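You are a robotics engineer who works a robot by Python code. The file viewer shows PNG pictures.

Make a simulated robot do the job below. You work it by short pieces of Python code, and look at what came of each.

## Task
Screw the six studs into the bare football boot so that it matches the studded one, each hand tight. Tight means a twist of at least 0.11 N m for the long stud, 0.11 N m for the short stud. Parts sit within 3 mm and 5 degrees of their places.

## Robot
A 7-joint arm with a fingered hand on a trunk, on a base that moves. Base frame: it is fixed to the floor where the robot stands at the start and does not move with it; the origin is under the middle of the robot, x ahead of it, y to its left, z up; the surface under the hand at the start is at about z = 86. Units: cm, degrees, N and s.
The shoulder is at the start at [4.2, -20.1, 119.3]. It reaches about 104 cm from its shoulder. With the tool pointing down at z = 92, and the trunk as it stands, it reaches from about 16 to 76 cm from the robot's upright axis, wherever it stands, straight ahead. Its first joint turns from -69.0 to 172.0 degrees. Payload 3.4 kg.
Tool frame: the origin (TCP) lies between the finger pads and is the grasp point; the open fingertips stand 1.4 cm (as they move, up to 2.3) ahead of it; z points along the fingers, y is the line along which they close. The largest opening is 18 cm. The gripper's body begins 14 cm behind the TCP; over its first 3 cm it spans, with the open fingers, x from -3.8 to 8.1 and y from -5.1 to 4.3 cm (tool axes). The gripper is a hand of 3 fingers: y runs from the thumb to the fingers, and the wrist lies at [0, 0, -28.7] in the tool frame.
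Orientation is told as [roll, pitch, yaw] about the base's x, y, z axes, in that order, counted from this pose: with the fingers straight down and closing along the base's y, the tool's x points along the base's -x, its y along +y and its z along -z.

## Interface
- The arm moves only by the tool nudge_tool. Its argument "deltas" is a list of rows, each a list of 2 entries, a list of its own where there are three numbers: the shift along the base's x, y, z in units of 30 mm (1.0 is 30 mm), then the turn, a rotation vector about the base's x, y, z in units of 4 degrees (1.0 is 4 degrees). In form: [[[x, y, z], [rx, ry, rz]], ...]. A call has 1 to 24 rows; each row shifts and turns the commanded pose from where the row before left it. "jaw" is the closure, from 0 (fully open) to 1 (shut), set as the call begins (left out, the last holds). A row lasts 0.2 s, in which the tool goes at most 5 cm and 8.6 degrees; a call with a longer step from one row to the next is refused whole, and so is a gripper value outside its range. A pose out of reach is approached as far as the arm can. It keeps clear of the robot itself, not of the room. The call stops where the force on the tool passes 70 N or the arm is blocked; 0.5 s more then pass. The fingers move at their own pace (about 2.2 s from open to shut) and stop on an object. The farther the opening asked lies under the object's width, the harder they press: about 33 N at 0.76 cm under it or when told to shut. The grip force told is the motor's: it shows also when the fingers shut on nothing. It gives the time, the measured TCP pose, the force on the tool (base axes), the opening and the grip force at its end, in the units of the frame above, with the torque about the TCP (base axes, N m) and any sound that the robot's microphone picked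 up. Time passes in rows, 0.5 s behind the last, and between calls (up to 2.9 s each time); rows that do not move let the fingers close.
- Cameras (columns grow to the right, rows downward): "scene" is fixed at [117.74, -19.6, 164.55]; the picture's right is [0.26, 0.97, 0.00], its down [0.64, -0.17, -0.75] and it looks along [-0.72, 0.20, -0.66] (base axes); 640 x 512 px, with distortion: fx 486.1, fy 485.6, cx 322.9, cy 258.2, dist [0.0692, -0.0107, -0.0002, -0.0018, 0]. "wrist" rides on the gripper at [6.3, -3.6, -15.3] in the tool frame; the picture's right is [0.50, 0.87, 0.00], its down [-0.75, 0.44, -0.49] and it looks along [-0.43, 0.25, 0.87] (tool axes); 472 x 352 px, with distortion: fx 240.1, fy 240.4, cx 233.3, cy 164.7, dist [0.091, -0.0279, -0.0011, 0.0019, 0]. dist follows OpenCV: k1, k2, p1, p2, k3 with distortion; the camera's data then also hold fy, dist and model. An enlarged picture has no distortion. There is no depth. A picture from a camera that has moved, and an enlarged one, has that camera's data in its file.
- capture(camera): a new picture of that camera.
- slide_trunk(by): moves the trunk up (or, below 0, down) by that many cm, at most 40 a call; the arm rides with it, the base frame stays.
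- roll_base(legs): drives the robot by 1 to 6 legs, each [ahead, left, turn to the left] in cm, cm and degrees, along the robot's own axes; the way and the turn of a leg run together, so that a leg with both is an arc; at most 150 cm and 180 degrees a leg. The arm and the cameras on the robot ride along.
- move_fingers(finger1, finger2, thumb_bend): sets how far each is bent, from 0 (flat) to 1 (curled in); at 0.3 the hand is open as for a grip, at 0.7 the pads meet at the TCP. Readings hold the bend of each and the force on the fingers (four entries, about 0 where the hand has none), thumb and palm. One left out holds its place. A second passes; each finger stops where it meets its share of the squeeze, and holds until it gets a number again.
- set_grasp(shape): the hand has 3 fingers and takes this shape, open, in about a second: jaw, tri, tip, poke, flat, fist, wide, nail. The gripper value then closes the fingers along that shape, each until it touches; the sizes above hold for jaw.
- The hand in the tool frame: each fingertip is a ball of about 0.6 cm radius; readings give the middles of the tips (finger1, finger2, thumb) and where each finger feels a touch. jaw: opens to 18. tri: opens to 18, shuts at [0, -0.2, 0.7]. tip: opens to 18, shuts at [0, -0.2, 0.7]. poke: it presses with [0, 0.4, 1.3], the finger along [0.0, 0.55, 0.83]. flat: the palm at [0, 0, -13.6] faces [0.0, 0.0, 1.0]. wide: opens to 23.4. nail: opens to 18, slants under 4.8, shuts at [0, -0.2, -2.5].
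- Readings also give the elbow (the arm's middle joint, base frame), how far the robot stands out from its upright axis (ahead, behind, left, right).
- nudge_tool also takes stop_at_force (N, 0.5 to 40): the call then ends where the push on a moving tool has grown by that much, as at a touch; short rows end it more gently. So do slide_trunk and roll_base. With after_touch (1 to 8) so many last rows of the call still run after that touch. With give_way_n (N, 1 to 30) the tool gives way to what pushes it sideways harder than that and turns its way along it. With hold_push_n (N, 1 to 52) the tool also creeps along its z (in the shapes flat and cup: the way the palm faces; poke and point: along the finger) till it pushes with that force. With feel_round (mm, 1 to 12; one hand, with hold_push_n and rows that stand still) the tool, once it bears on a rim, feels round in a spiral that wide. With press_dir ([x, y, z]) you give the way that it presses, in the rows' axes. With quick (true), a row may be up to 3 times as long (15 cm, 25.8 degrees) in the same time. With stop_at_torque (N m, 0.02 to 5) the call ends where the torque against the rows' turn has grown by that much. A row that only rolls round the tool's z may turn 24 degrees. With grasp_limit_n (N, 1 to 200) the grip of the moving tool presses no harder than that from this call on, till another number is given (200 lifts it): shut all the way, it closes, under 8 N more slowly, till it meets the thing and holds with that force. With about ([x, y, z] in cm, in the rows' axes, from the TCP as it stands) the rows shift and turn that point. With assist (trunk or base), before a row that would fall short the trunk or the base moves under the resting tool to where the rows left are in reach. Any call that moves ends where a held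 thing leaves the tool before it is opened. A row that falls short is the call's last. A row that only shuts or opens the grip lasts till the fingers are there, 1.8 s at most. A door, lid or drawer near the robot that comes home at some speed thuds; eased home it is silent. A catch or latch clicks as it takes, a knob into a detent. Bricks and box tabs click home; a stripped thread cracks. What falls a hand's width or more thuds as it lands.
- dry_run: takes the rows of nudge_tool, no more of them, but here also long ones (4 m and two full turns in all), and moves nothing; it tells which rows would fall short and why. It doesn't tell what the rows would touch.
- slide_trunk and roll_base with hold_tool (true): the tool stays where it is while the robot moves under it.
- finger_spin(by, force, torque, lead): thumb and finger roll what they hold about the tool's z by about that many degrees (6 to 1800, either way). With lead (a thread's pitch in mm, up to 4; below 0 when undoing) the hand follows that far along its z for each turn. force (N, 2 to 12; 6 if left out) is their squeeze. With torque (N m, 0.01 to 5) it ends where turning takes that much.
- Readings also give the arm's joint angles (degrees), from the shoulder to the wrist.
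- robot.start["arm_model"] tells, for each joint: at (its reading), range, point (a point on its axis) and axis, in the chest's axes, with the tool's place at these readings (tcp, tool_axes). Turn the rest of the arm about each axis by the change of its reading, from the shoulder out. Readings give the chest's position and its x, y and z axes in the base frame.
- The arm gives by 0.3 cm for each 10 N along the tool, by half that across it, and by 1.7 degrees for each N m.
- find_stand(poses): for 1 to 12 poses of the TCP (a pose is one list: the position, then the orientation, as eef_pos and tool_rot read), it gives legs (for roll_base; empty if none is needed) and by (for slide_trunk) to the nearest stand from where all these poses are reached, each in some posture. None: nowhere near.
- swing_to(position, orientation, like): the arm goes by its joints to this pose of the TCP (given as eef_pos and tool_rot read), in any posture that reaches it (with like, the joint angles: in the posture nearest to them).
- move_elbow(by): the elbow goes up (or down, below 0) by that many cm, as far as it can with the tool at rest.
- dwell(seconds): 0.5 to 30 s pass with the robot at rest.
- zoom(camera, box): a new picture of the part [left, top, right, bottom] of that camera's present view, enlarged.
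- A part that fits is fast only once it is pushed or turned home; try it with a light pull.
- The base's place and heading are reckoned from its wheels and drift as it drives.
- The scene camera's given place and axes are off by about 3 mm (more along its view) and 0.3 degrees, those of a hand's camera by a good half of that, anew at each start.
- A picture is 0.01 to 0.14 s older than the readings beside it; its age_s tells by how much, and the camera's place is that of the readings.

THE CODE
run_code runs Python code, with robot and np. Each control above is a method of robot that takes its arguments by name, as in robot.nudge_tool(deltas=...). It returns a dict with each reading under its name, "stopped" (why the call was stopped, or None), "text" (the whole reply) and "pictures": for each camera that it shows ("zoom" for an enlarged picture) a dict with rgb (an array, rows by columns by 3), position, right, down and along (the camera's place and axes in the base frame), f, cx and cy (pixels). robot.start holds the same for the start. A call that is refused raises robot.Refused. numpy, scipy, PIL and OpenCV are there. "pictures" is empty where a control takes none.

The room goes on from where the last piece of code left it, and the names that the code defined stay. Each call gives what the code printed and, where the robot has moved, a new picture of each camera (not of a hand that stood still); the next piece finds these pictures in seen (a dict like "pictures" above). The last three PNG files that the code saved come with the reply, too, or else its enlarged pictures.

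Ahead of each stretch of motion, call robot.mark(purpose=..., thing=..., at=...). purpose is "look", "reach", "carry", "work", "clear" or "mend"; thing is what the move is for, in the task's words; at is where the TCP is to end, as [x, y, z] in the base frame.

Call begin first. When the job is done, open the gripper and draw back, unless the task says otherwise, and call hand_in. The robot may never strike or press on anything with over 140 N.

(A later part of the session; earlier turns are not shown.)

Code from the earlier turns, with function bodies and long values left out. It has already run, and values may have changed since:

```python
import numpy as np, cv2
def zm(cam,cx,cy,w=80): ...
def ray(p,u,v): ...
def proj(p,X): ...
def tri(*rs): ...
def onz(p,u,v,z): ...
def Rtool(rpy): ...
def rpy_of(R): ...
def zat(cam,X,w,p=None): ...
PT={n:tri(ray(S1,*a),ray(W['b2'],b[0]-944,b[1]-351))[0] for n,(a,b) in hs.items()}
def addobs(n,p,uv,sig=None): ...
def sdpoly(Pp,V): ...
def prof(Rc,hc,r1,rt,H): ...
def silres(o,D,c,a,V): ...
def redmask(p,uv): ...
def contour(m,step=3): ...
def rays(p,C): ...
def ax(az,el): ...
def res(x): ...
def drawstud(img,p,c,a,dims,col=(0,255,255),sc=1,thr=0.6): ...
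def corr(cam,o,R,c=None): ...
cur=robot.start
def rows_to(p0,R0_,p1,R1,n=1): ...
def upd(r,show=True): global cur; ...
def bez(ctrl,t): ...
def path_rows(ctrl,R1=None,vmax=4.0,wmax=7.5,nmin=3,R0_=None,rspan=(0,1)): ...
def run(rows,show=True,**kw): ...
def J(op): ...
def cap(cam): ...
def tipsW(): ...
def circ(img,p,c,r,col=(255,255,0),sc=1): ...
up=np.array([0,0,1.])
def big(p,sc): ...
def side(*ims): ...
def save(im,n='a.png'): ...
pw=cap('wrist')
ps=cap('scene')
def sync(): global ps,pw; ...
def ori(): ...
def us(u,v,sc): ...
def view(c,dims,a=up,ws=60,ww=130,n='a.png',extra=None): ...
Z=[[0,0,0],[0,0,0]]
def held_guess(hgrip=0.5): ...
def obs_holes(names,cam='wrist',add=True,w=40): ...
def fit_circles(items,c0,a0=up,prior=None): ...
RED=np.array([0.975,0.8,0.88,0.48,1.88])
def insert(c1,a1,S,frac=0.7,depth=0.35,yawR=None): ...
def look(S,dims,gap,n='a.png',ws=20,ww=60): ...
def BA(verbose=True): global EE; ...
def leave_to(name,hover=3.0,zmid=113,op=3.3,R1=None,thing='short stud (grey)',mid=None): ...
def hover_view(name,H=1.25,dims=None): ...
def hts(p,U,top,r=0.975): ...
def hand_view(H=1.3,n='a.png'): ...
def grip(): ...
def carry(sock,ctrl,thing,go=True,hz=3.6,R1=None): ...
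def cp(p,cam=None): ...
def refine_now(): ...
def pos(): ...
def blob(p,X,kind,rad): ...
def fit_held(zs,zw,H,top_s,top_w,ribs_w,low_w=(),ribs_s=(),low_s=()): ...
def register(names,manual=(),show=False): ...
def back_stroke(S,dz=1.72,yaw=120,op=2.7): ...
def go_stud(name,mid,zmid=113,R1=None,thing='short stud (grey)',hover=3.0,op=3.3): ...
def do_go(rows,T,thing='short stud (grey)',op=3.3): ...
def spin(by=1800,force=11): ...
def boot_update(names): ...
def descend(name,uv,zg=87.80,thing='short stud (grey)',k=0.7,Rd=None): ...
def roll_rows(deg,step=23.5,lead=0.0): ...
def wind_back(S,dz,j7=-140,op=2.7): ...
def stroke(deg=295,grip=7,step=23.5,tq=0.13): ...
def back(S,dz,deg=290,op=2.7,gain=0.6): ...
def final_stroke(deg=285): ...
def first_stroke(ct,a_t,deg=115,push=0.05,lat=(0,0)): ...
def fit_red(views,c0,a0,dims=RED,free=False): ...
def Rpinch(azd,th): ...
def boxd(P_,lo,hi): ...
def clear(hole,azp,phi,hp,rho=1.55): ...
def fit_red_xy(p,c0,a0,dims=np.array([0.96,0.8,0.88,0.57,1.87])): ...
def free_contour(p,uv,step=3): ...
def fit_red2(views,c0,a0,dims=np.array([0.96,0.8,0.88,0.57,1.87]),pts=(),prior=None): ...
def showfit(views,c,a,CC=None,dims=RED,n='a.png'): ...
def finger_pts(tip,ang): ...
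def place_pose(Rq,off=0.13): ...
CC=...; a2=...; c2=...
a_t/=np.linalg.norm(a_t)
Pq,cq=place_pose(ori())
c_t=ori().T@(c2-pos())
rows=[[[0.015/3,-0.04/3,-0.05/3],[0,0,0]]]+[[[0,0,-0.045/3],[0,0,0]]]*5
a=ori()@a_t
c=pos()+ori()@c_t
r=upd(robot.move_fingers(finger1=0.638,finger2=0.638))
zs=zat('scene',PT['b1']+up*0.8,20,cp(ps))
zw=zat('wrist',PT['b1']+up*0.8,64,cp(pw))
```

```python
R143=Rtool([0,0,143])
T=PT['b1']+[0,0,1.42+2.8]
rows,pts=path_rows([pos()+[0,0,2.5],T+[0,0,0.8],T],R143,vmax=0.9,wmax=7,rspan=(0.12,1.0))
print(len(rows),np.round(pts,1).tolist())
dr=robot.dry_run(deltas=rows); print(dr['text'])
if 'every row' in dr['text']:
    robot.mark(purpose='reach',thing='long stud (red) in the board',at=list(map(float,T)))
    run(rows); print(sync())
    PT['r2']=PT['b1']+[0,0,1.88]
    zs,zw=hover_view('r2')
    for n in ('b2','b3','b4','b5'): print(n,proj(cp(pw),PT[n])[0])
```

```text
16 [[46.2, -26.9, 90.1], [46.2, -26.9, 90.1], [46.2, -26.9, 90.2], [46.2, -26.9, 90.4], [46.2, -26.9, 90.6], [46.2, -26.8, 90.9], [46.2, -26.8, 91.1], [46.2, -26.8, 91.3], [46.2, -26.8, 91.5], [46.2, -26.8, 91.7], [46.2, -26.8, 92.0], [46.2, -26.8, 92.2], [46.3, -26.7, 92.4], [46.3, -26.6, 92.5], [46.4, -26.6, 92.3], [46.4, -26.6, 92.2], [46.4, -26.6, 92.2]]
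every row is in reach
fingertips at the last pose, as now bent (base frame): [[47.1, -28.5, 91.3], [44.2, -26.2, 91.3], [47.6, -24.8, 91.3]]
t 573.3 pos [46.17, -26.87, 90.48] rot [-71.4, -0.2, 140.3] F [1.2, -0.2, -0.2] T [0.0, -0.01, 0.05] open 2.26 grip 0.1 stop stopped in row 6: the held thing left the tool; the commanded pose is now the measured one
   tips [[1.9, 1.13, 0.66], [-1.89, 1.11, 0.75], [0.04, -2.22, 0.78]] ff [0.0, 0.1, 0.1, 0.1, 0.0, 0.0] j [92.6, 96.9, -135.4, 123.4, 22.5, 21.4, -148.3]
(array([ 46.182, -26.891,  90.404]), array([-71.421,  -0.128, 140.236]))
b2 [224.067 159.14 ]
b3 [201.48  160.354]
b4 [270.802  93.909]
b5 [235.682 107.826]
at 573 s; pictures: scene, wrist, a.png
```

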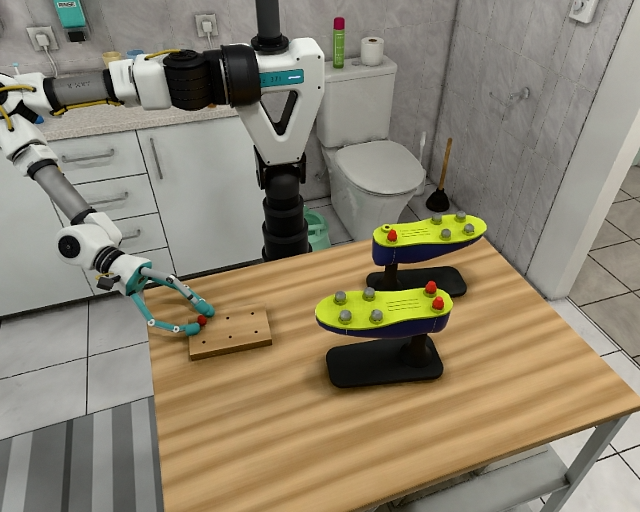

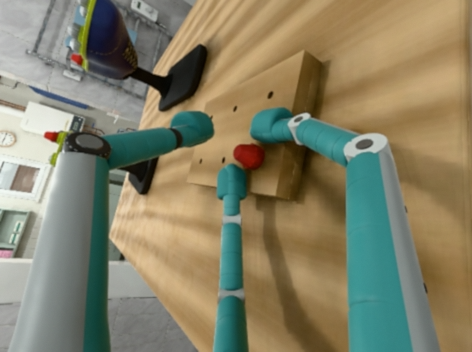

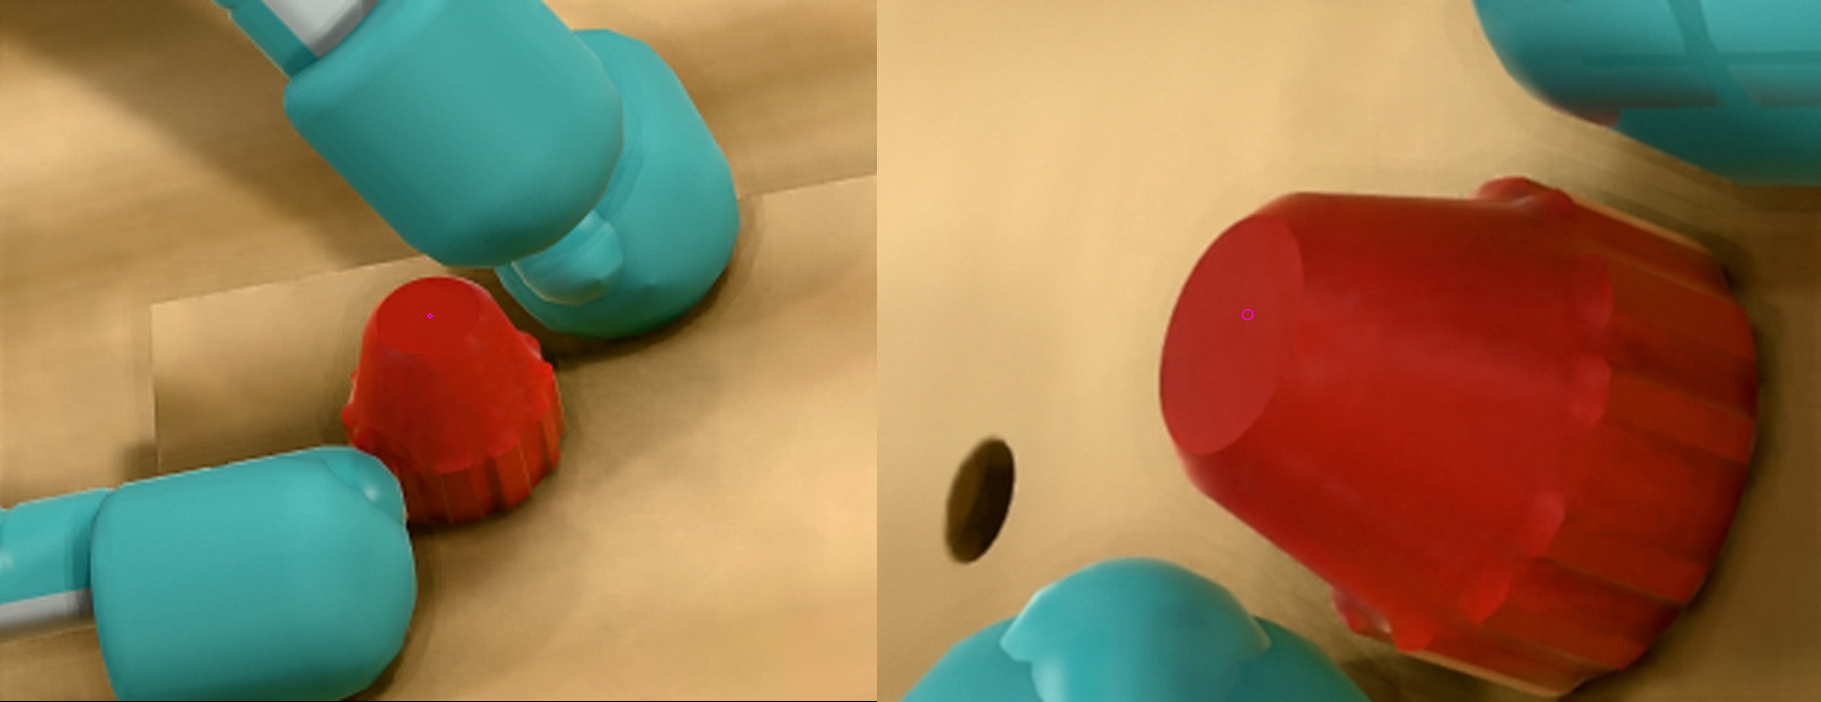

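```python
rows,pts=path_rows([pos()+[0,0,2.0],T+[0,0,0.5],T],R143,vmax=0.9,wmax=7)
dr=robot.dry_run(deltas=rows); print(len(rows),dr['text'])
if 'every row' in dr['text']:
    run(rows,jaw=J(3.3),grasp_limit_n=7); print(sync())
    zs,zw=hover_view('r2')
    for n in ('b2','b3','b4','b5'): print(n,proj(cp(pw),PT[n])[0])
```

```text
14 every row is in reach
fingertips at the last pose, as now bent (base frame): [[47.1, -28.5, 91.4], [44.1, -26.2, 91.4], [47.6, -24.7, 91.4]]
t 576.4 pos [46.23, -26.43, 92.06] rot [-0.4, 0.0, 142.8] F [0.0, -0.5, 0.6] T [0.03, -0.03, 0.0] open 3.17 grip 0.1 stop None
   tips [[1.9, 1.13, 0.66], [-2.0, 1.15, 0.76], [0.0, -2.28, 0.83]] ff [0.0, 0.0, 0.0, 0.1, 0.1, 0.0] j [72.4, 61.0, -64.8, 106.4, -97.4, 99.5, -10.2]
(array([ 46.342, -26.453,  92.246]), array([ -0.452,  -0.036, 142.817]))
b2 [175.864 134.253]
b3 [117.104 139.967]
b4 [227.435  61.726]
b5 [159.314  69.746]
at 576 s; pictures: scene, wrist, a.png
```

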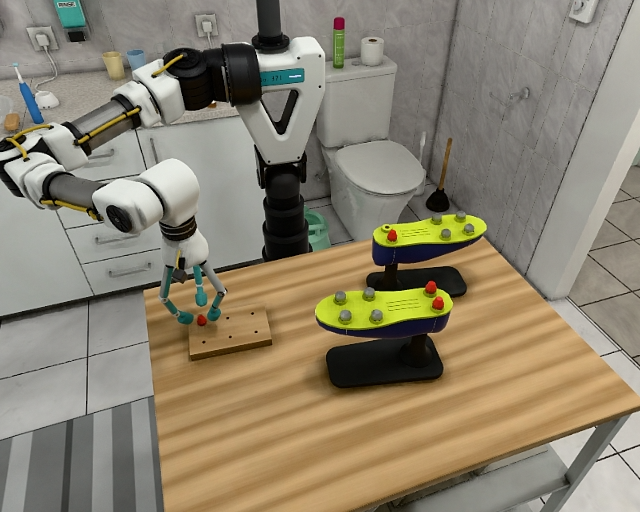

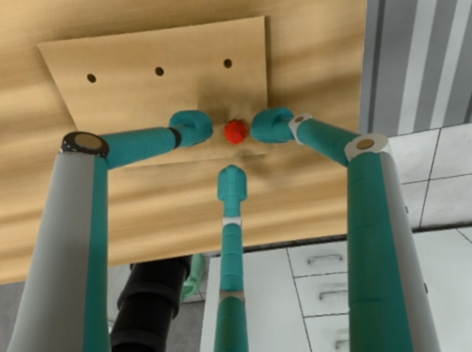

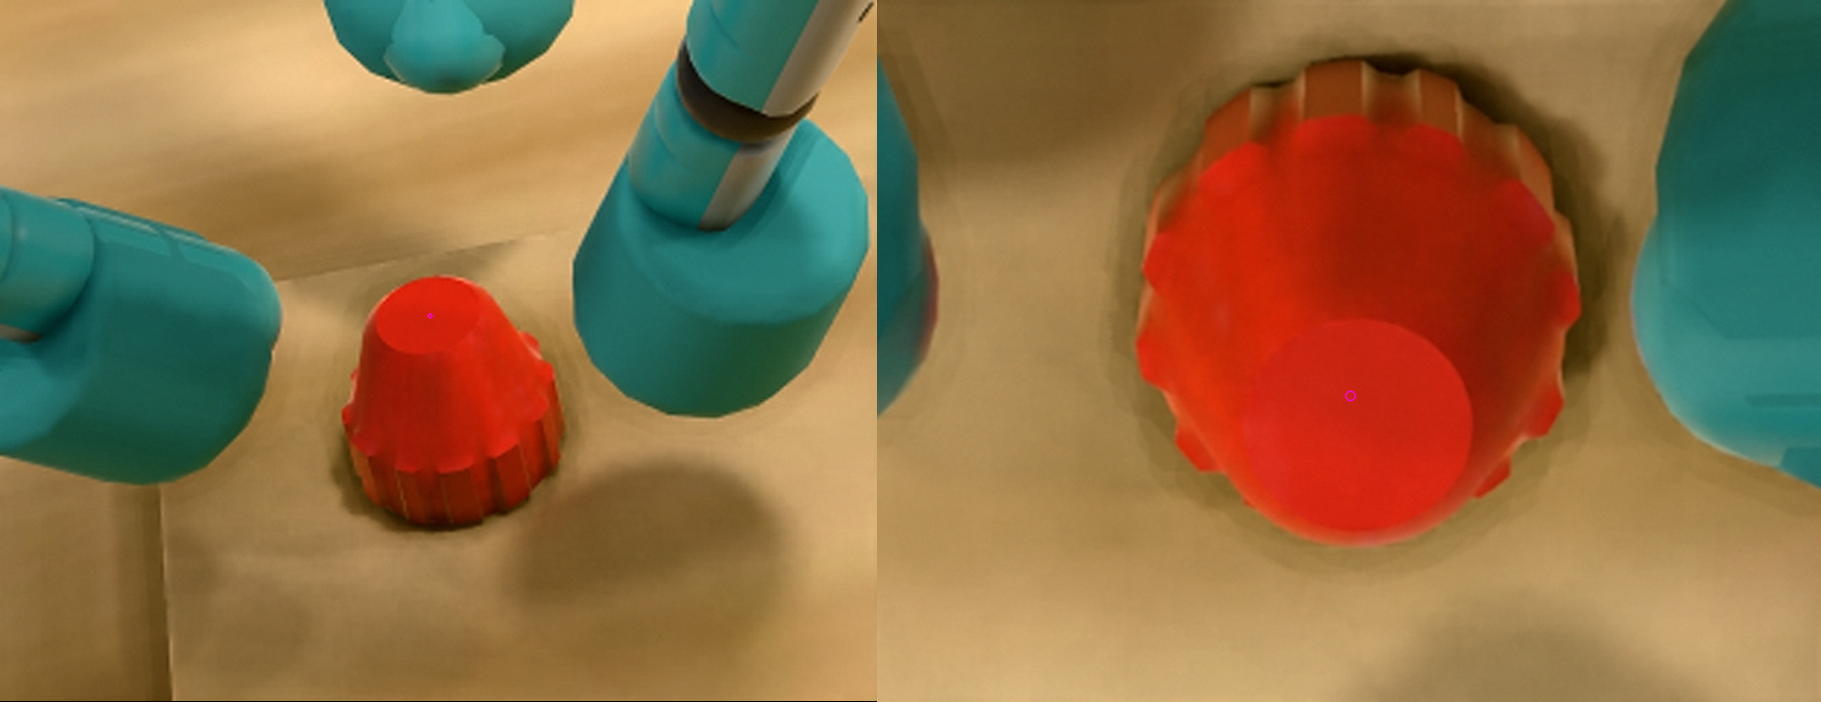

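```python
register(['b4','b5'],show=True)
tp=onz(cp(zw),*us(1358-877,424,2),PT['r2'][2]); print(tp,PT['r2'])
d=tp-pos()-ori()@np.array([-0.07,0.05,0]); tgt=pos()+[0.8*d[0],0.8*d[1],0]; tgt[2]=89.6; print(d)
robot.mark(purpose='reach',thing='long stud (red) in the board',at=list(map(float,tgt-[0,0,0.2])))
rows,pts=path_rows([tgt+[0,0,1.3],tgt],R143,vmax=0.6)
rows+=[[[0,0,-0.06/3],[0,0,0]]]*5
run(rows,stop_at_force=2); print(sync(),cur.get('touch'))
zs,zw=hand_view(H=1.88)
```

```text
b4 [239.714 191.929] [236.241 174.269] [0.646 0.699]
b5 [235.768 191.623] [235.094 174.072] [0.618 0.725]
reg res [-0.4 -0.1  0.4 -0.  -0.  -0.3  0.   1.2  0.1 -1.2]
refined [ 46.445 -26.444  92.145] [ -0.461  -0.02  142.818] e [-0.003 -0.019  0.001] [ 0.097  0.009 -0.099]
[ 46.373 -26.617  89.848] [ 46.36  -26.6    89.848]
[ 0.014 -0.176 -2.296]
t 579.3 pos [46.14, -26.63, 89.6] rot [-0.1, 0.2, 143.3] F [0.3, 0.1, 0.6] T [0.01, 0.03, 0.0] open 3.19 grip 0.1 stop stopped in row 12: the force on the tool changed by as much as was asked; the commanded pose now lies on the row's line, as far along as the tool got
   tips [[1.9, 1.13, 0.66], [-1.98, 1.11, 0.65], [0.0, -2.28, 0.83]] ff [0.1, 0.1, 0.0, 0.1, 0.1, 0.0] j [70.1, 61.0, -65.8, 106.2, -99.5, 97.1, -11.0]
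(array([ 46.392, -26.612,  89.618]), array([  0.002,   0.202, 143.335])) None
at 579 s; pictures: scene, wrist, b.png, a.png
```

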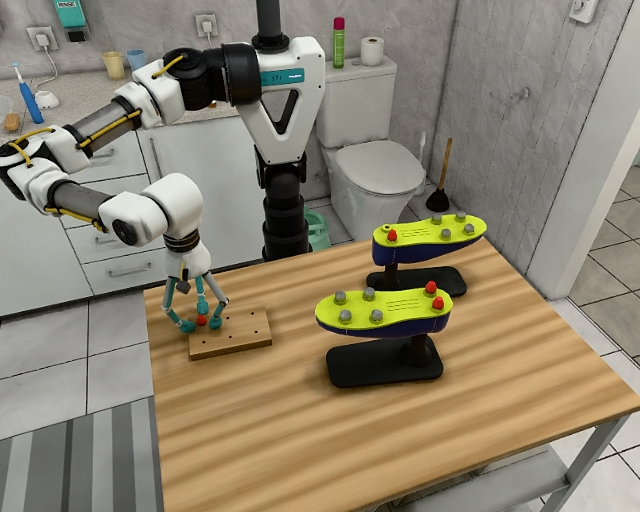

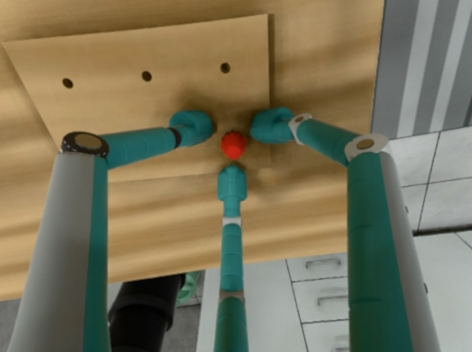

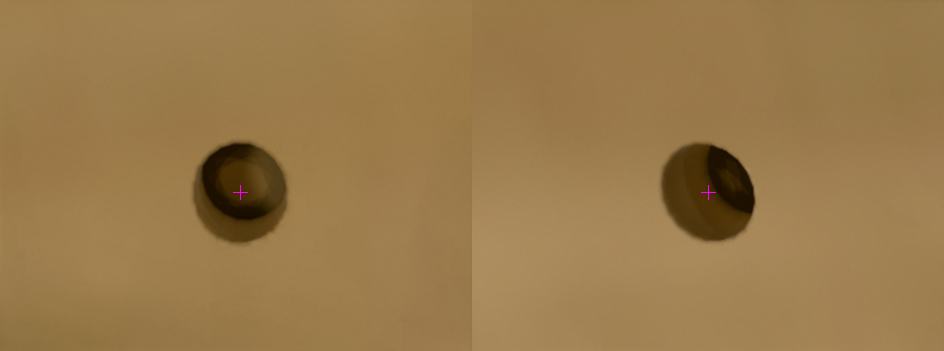

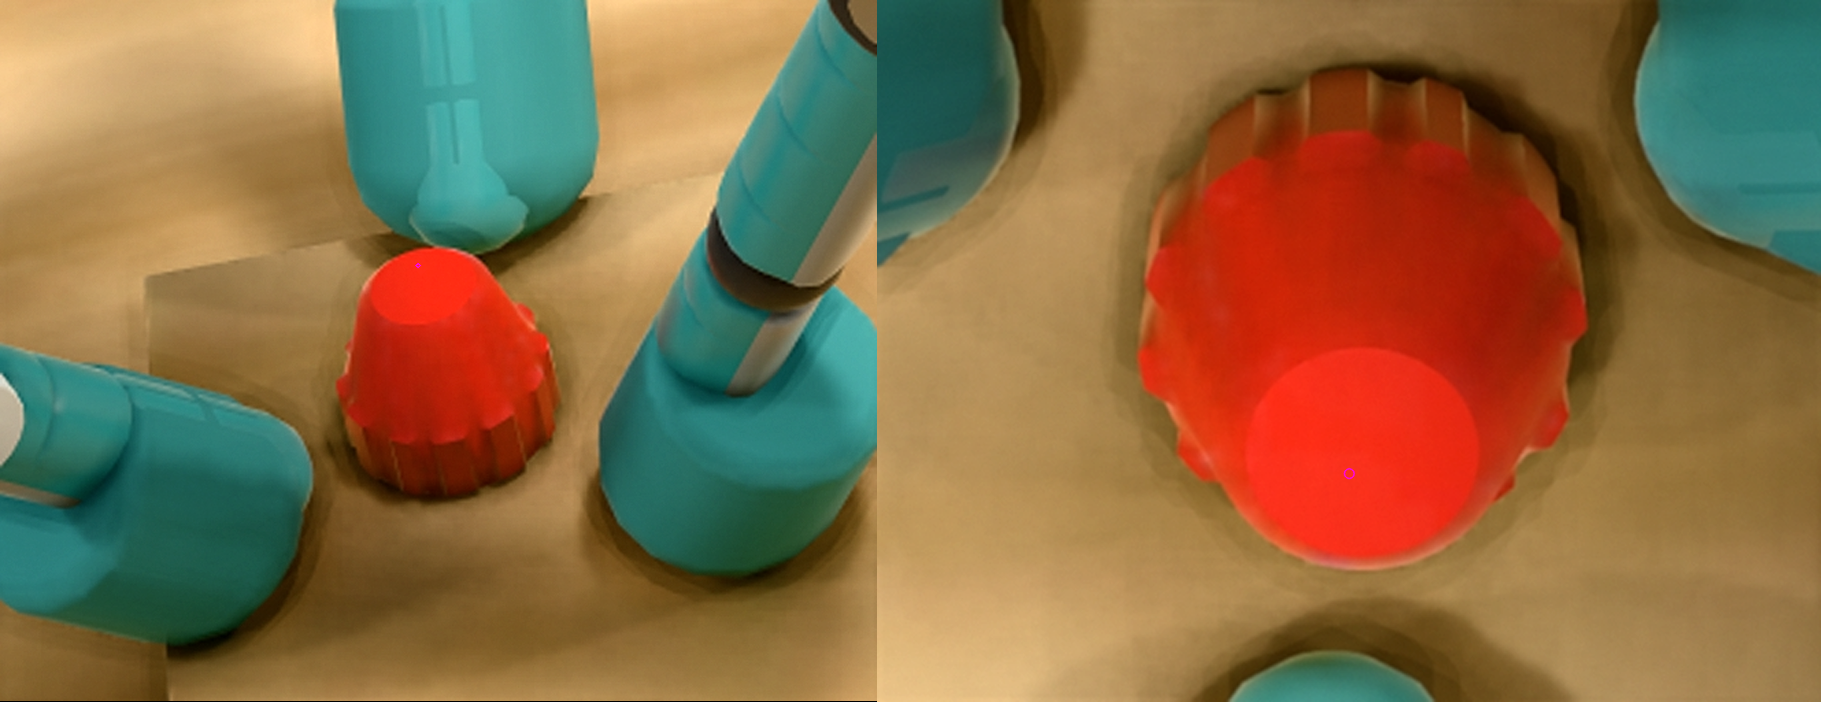

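```python
register(['b4','b5'])
zf=zat('wrist',tipsW()[1],40,cp(pw)); zg=zat('scene',tipsW()[1],20,cp(ps))
ims=[]
for z,sc in ((zg,1.37),(zf,2)):
    im=np.clip(big(z,sc)*1.3,0,255).astype(np.uint8)
    for t in tipsW(): circ(im,cp(z),t,0.62,sc=sc)
    ims.append(im)
save(side(*ims)); print(tipsW()-PT['b1'])
```

```text
b4 [245.123 176.047] [235.483 174.132] [0.649 0.698]
b5 [238.563 175.246] [234.76  173.772] [0.618 0.736]
reg res [-0.4 -0.2  0.4  0.2  0.1 -0.   0.2  0.   0.7 -1.2]
refined [ 46.394 -26.556  89.522] [ -0.004   0.2   143.348] e [ 0.007 -0.002  0.013] [ 0.002  0.056 -0.096]
[[ 0.885 -1.998  0.9  ]
 [-2.216  0.334  0.897]
 [ 1.397  1.872  0.724]]
at 579 s; pictures: a.png
```

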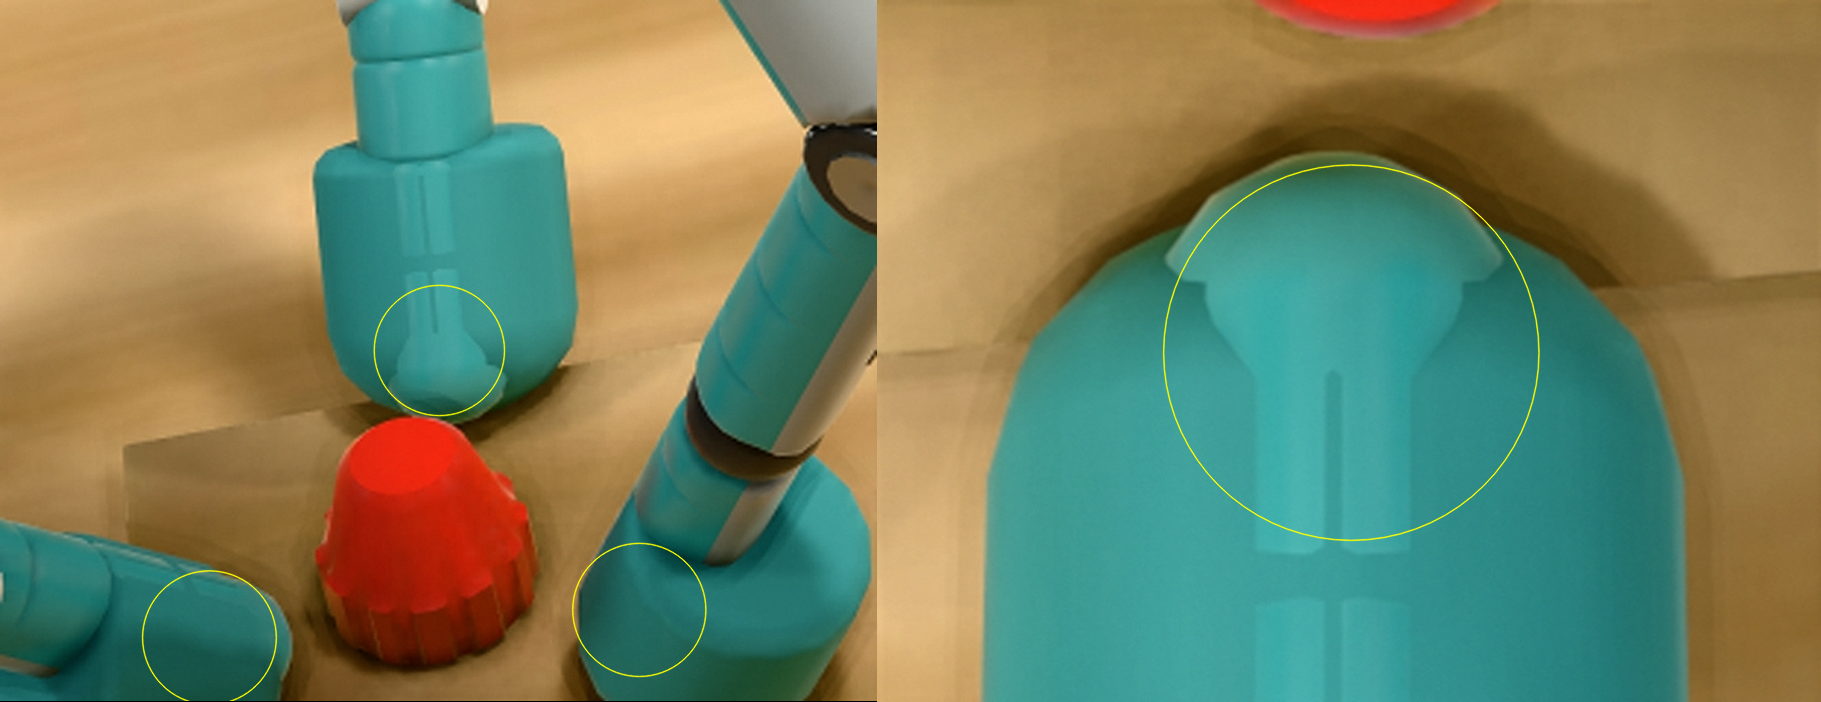

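```python
run([[[0,-0.03/3,-0.13/3],[0,0,0]]]); print(cur.get('touch'))
ok=grip(); print(ok,sync())
zs,zw=hand_view(H=1.88)
```

```text
t 579.6 pos [46.14, -26.63, 89.59] rot [-0.1, 0.2, 143.3] F [0.1, 0.0, 1.5] T [0.04, 0.03, -0.05] open 3.19 grip 0.1 stop None
   tips [[1.9, 1.13, 0.66], [-1.98, 1.11, 0.65], [0.0, -2.28, 0.83]] ff [0.0, 1.0, 0.1, 0.0, 0.0, 0.1] j [70.1, 61.0, -65.8, 106.3, -99.5, 97.1, -11.0]
[None, [-2.02, 1.22, 1.48], None]
t 580.4 pos [46.13, -26.6, 89.63] rot [-0.2, 0.2, 143.3] F [0.3, 0.9, 3.6] T [0.01, -0.05, -0.01] open 1.27 grip 3.8 stop None
   tips [[1.27, 0.84, 0.76], [-1.26, 0.82, 0.84], [0.03, -1.36, 0.77]] ff [1.2, 1.7, 0.0, 0.1, 3.9, 0.1] j [70.1, 61.0, -65.8, 106.3, -99.5, 97.0, -11.0]
[[0.94, 0.5, 0.85], [-0.96, 0.6, 0.97], [-0.08, -1.22, 1.27]]
False (array([ 46.384, -26.584,  89.649]), array([ -0.104,   0.227, 143.341]))
at 580 s; pictures: scene, wrist, a.png
```

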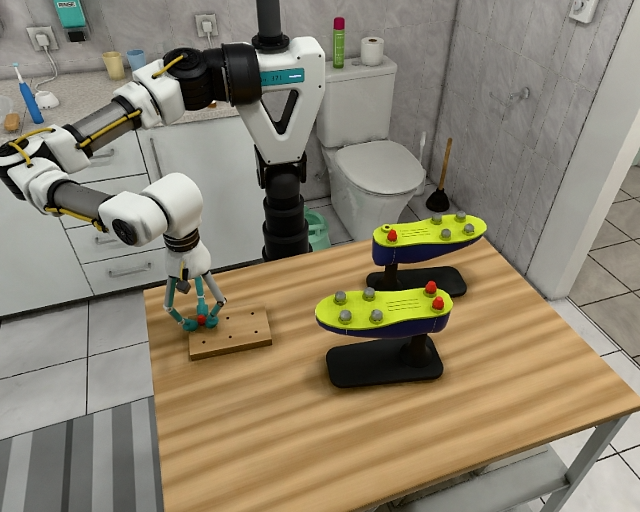

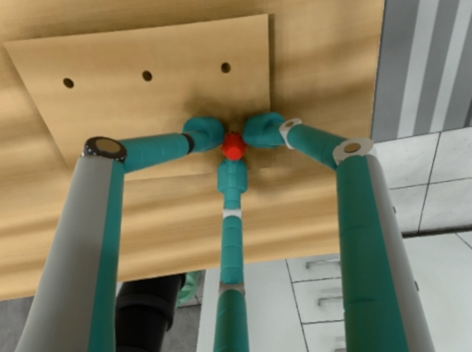

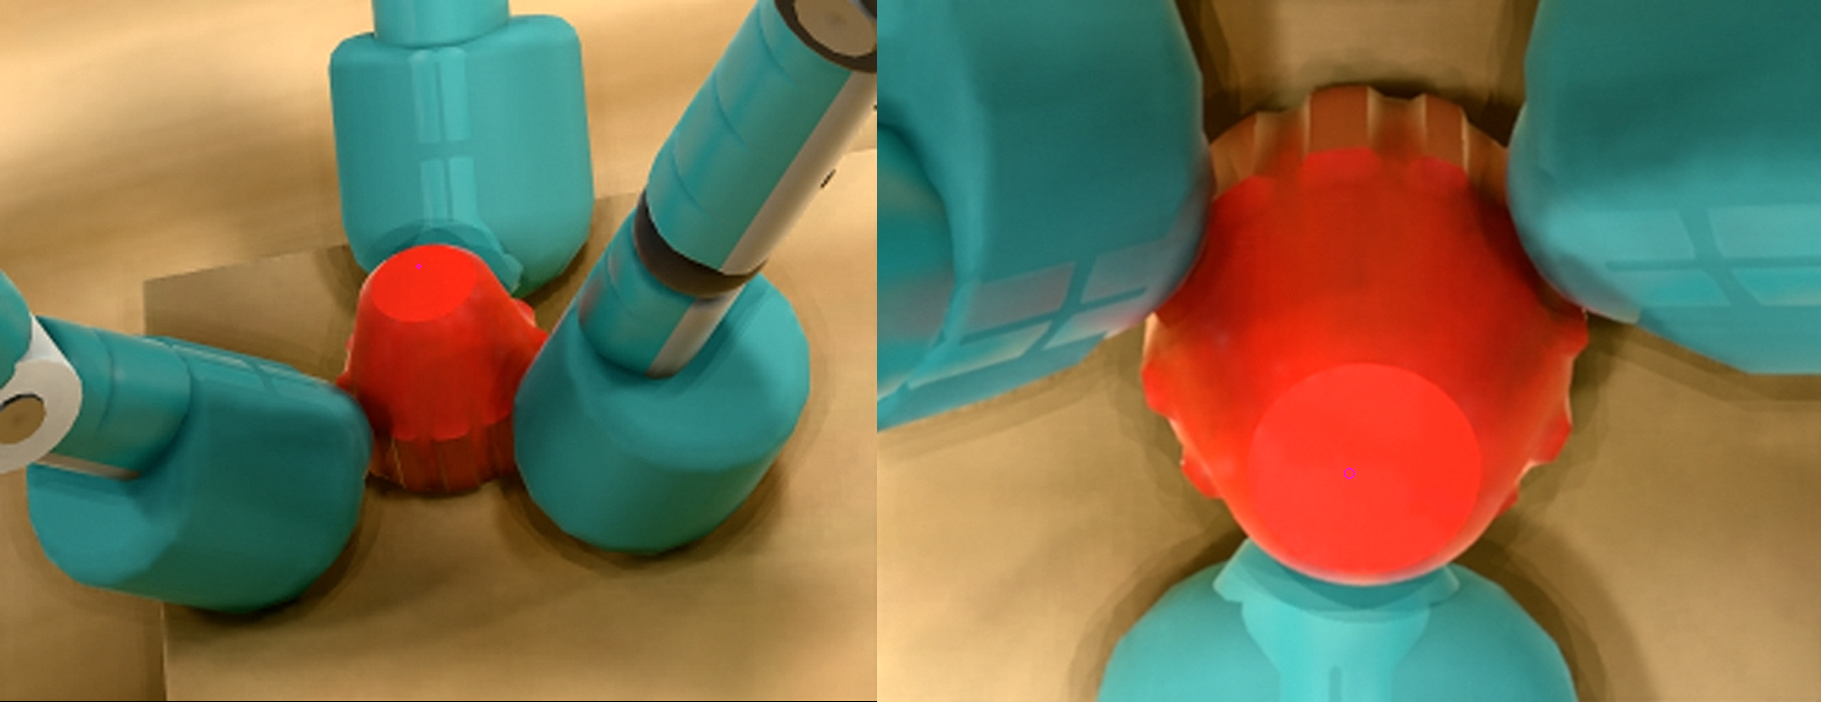

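```python
robot.mark(purpose='carry',thing='long stud (red) to heel socket',at=list(map(float,PT['h1']+[0,0,3.8])))
run([Z,Z]+[[[0,0,x/3],[0,0,0]] for x in (0.1,0.15,0.25,0.4)]); print(sync(),cur.get('touch'))
zs,zw=hand_view(H=1.88)
```

```text
t 582.6 pos [46.16, -26.59, 90.34] rot [-0.1, 0.2, 143.3] F [0.0, 0.6, 0.0] T [-0.01, -0.01, 0.02] open 1.58 grip 7.4 stop None
   tips [[1.17, 0.68, 0.78], [-1.3, 0.75, 0.69], [0.03, -1.22, 0.69]] ff [6.2, 6.1, 0.1, 0.0, 6.3, 0.1] j [70.7, 61.0, -65.4, 106.3, -99.0, 98.0, -10.9]
(array([ 46.353, -26.528,  90.318]), array([ -0.027,   0.278, 143.331])) [[0.86, 0.47, 0.72], [-0.94, 0.55, 0.71], [-0.07, -0.85, 0.7]]
at 583 s; pictures: scene, wrist, a.png
```

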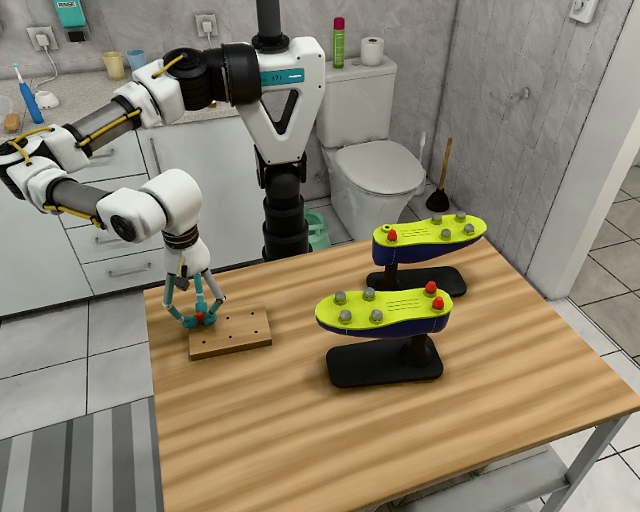

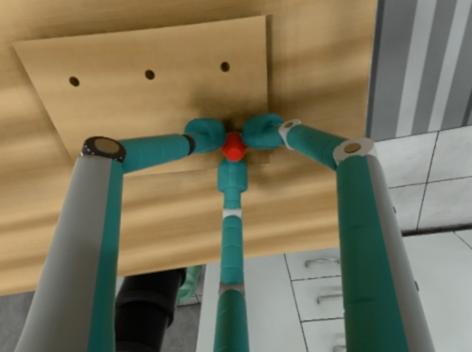

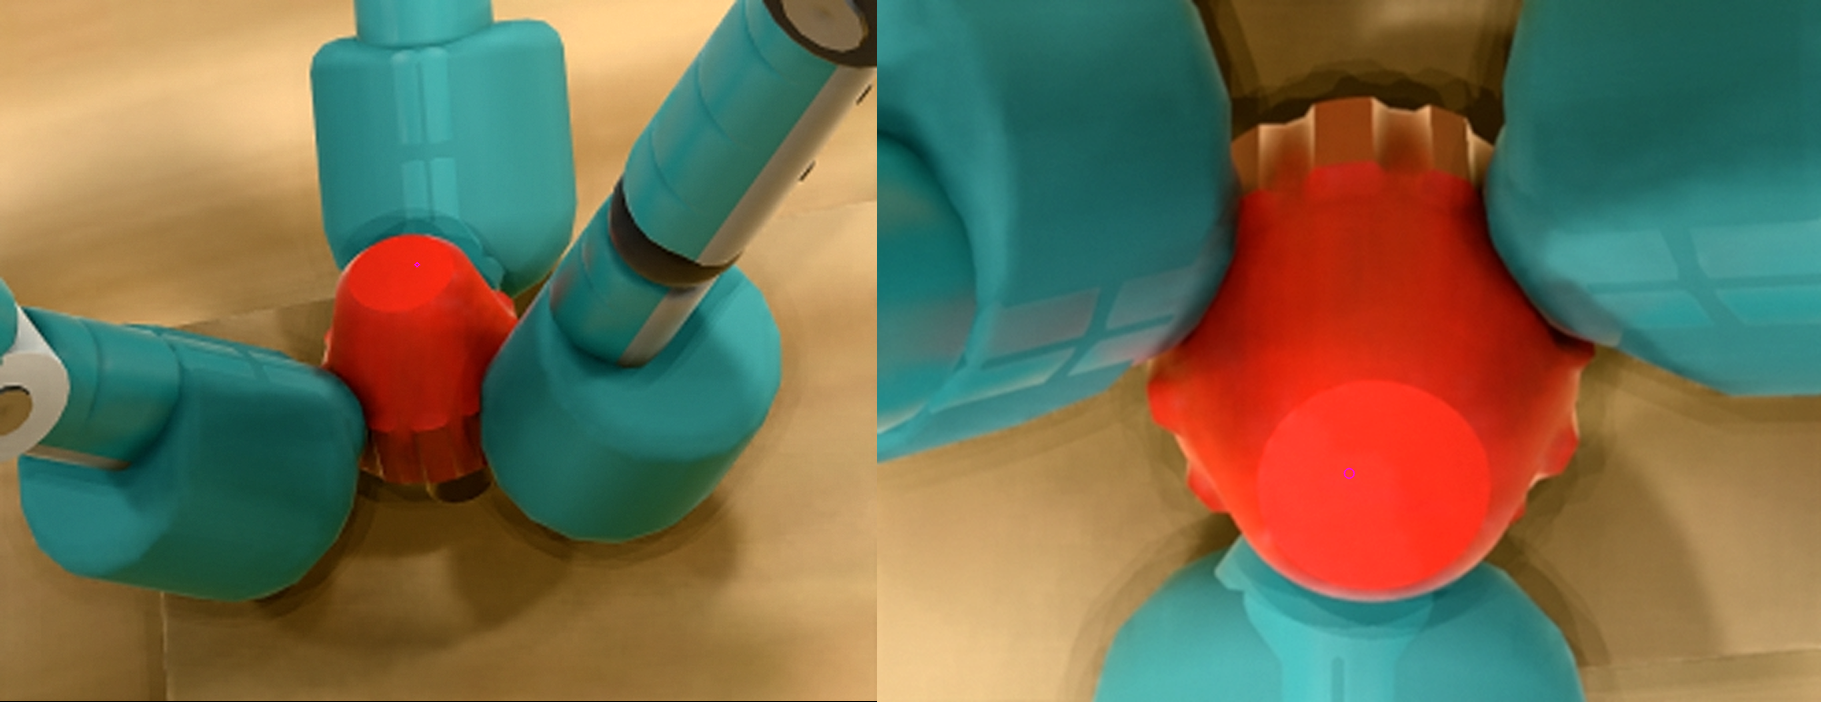

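```python
boot_update(['h1']) if False else None
ims,o=obs_holes(['h1'],cam='scene',add=False,w=20)
z,c=o['h1']; X=onz(cp(z),*c,PT['h1'][2]); print(X-PT['h1']); PT['h1']=X
R140=Rtool([0,0,140])
carry('h1',[pos()+[0,0,13],[45,-14,116]],'long stud (red) to heel socket',hz=3.9,R1=R140)
zs,zw=hand_view(H=1.88)
```

```text
h1 [320.889 256.256] [320.03  256.437] [0.606 1.013]
[0.003 0.004 0.   ]
16 [[46.3, -26.6, 90.3], [46.2, -26.3, 93.1], [46.0, -23.7, 100.0], [45.6, -18.0, 105.9], [45.1, -10.8, 109.7], [44.6, -2.8, 111.6], [44.2, 5.4, 111.7], [43.8, 12.4, 109.3], [43.7, 13.7, 107.0]]
t 586.4 pos [43.75, 13.53, 106.97] rot [0.1, -0.2, 139.9] F [0.4, 0.0, -0.5] T [-0.03, 0.0, 0.02] open 1.44 grip 7.4 stop None
   tips [[1.17, 0.68, 0.78], [-1.3, 0.75, 0.69], [0.03, -1.22, 0.69]] ff [6.4, 6.2, 0.0, 0.0, 5.9, 0.0] j [107.5, 6.9, -88.6, 83.3, -75.4, 94.9, 27.4]
(array([ 43.899,  13.556, 107.063]), array([ -0.036,  -0.23 , 139.986])) [[0.82, 0.48, 0.66], [-0.73, 0.51, 0.7], [-0.02, -0.79, 0.73]]
at 586 s; pictures: scene, wrist, a.png
```

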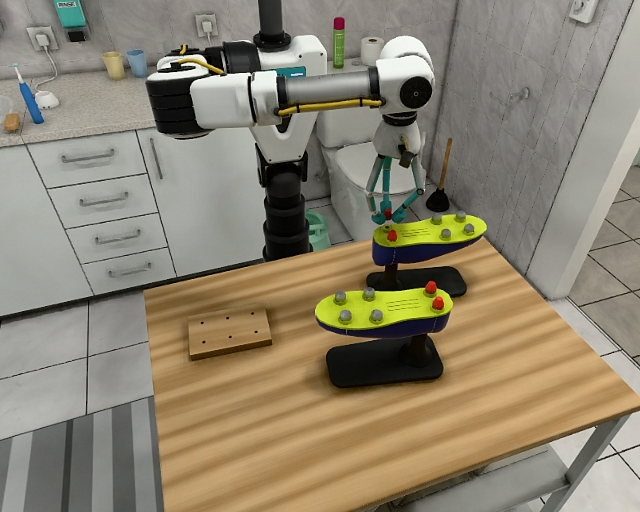

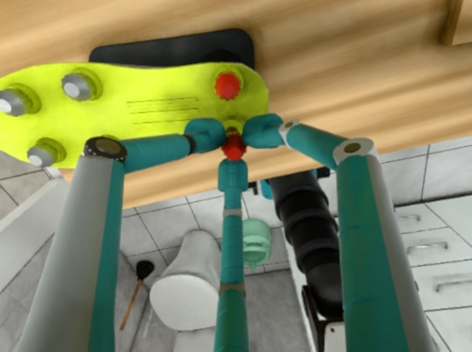

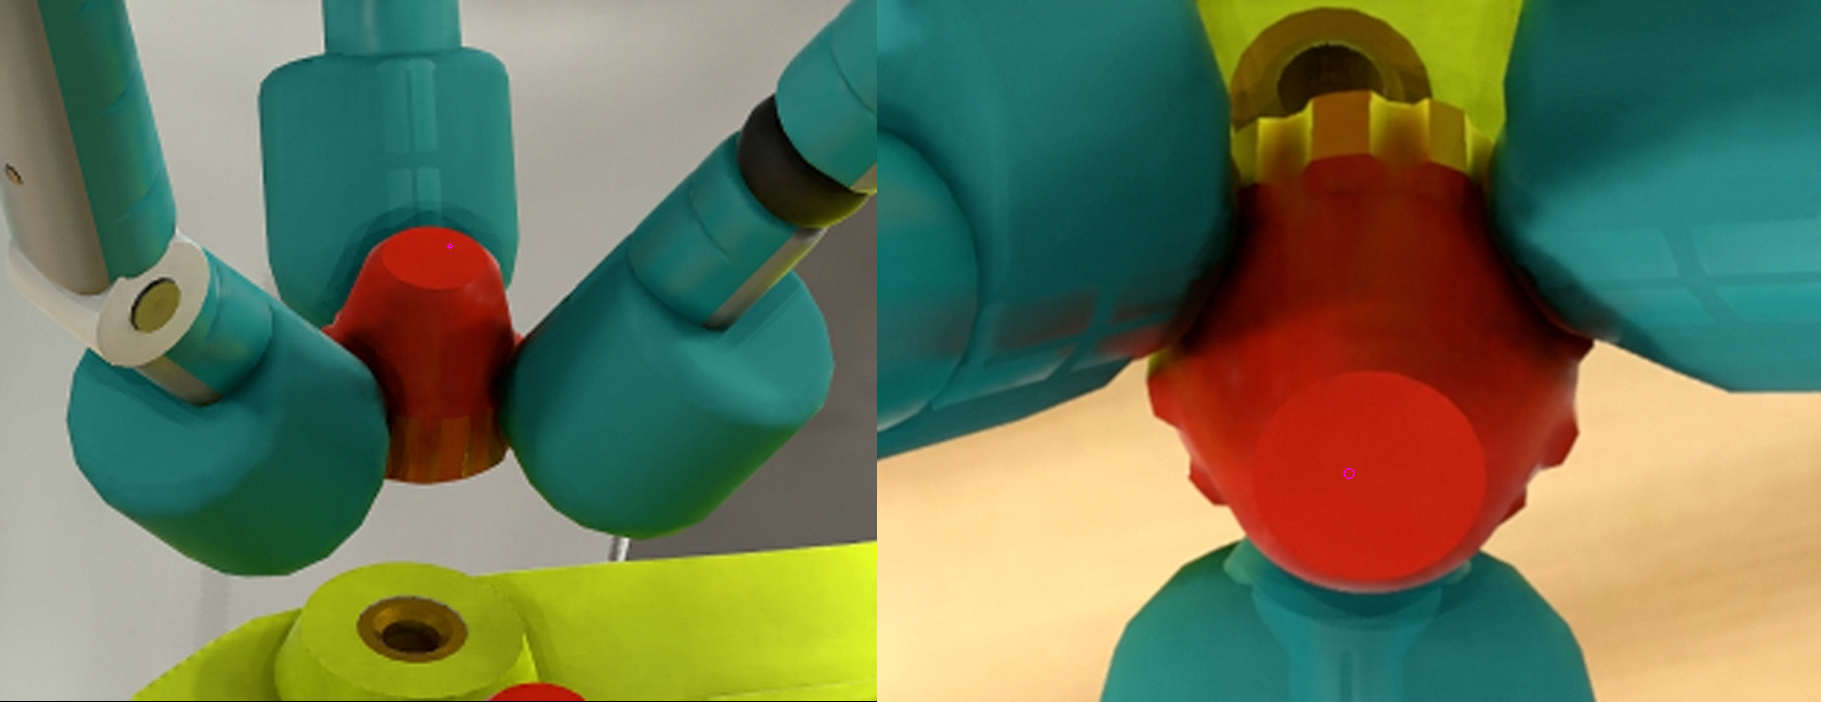

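```python
register([],manual=[('h1',zw,np.array(us(1331-877,100,2)))])
c1,a1=fit_held(zs,zw,1.88,(435,258),(1369,476),[(1313,162),(1345,154),(1375,156),(1430,161),(1465,172),(1148,378),(1153,412),(1190,478),(1215,504),(1526,500),(1562,460),(1578,432),(1592,345)],[(1313,97),(1345,90),(1372,92),(1430,98),(1462,110),(1260,117)],[(415,415),(445,418),(470,417)],[(400,481),(430,484),(465,479)])
if np.degrees(np.arccos(a1[2]))<8:
    a_t=ori().T@a1
    ct=insert(c1,a1,PT['h1'],frac=0.85)
    zs,zw=look(PT['h1'],RED,0.35,n='b.png')
```

```text
reg res [ 0.1 -0.  -0.1 -0.   0.   0.  -0.5 -0. ]
refined [ 43.903  13.516 107.059] [ -0.03   -0.224 139.989] e [-0.009 -0.001  0.003] [ 0.003 -0.037 -0.004]
c [ 43.781  13.45  105.525] a [-0.004  0.007  1.   ] tilt 0.4785609464324134 res 0.009143215607121873 in tool [-0.045  0.129  1.534]
t 589.9 pos [43.68, 13.75, 104.93] rot [0.1, -0.6, 140.0] F [1.2, 0.6, -1.2] T [0.0, 0.0, -0.01] open 1.45 grip 7.2 stop stopped in row 15: the force on the tool changed by as much as was asked; the commanded pose now lies on the row's line, as far along as the tool got
   tips [[1.17, 0.68, 0.78], [-1.3, 0.75, 0.69], [0.03, -1.22, 0.69]] ff [6.7, 6.1, 0.1, 0.0, 6.7, 0.1] j [105.7, 6.9, -89.5, 84.0, -76.5, 93.4, 27.7]
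tip rel socket [-0.103  0.001 -0.188] rot [  0.242  -0.604 139.949] [[0.89, 0.55, 0.67], [-0.93, 0.47, 0.67], [0.0, -0.79, 0.71]]
at 590 s; pictures: scene, wrist, a.png, b.png
```

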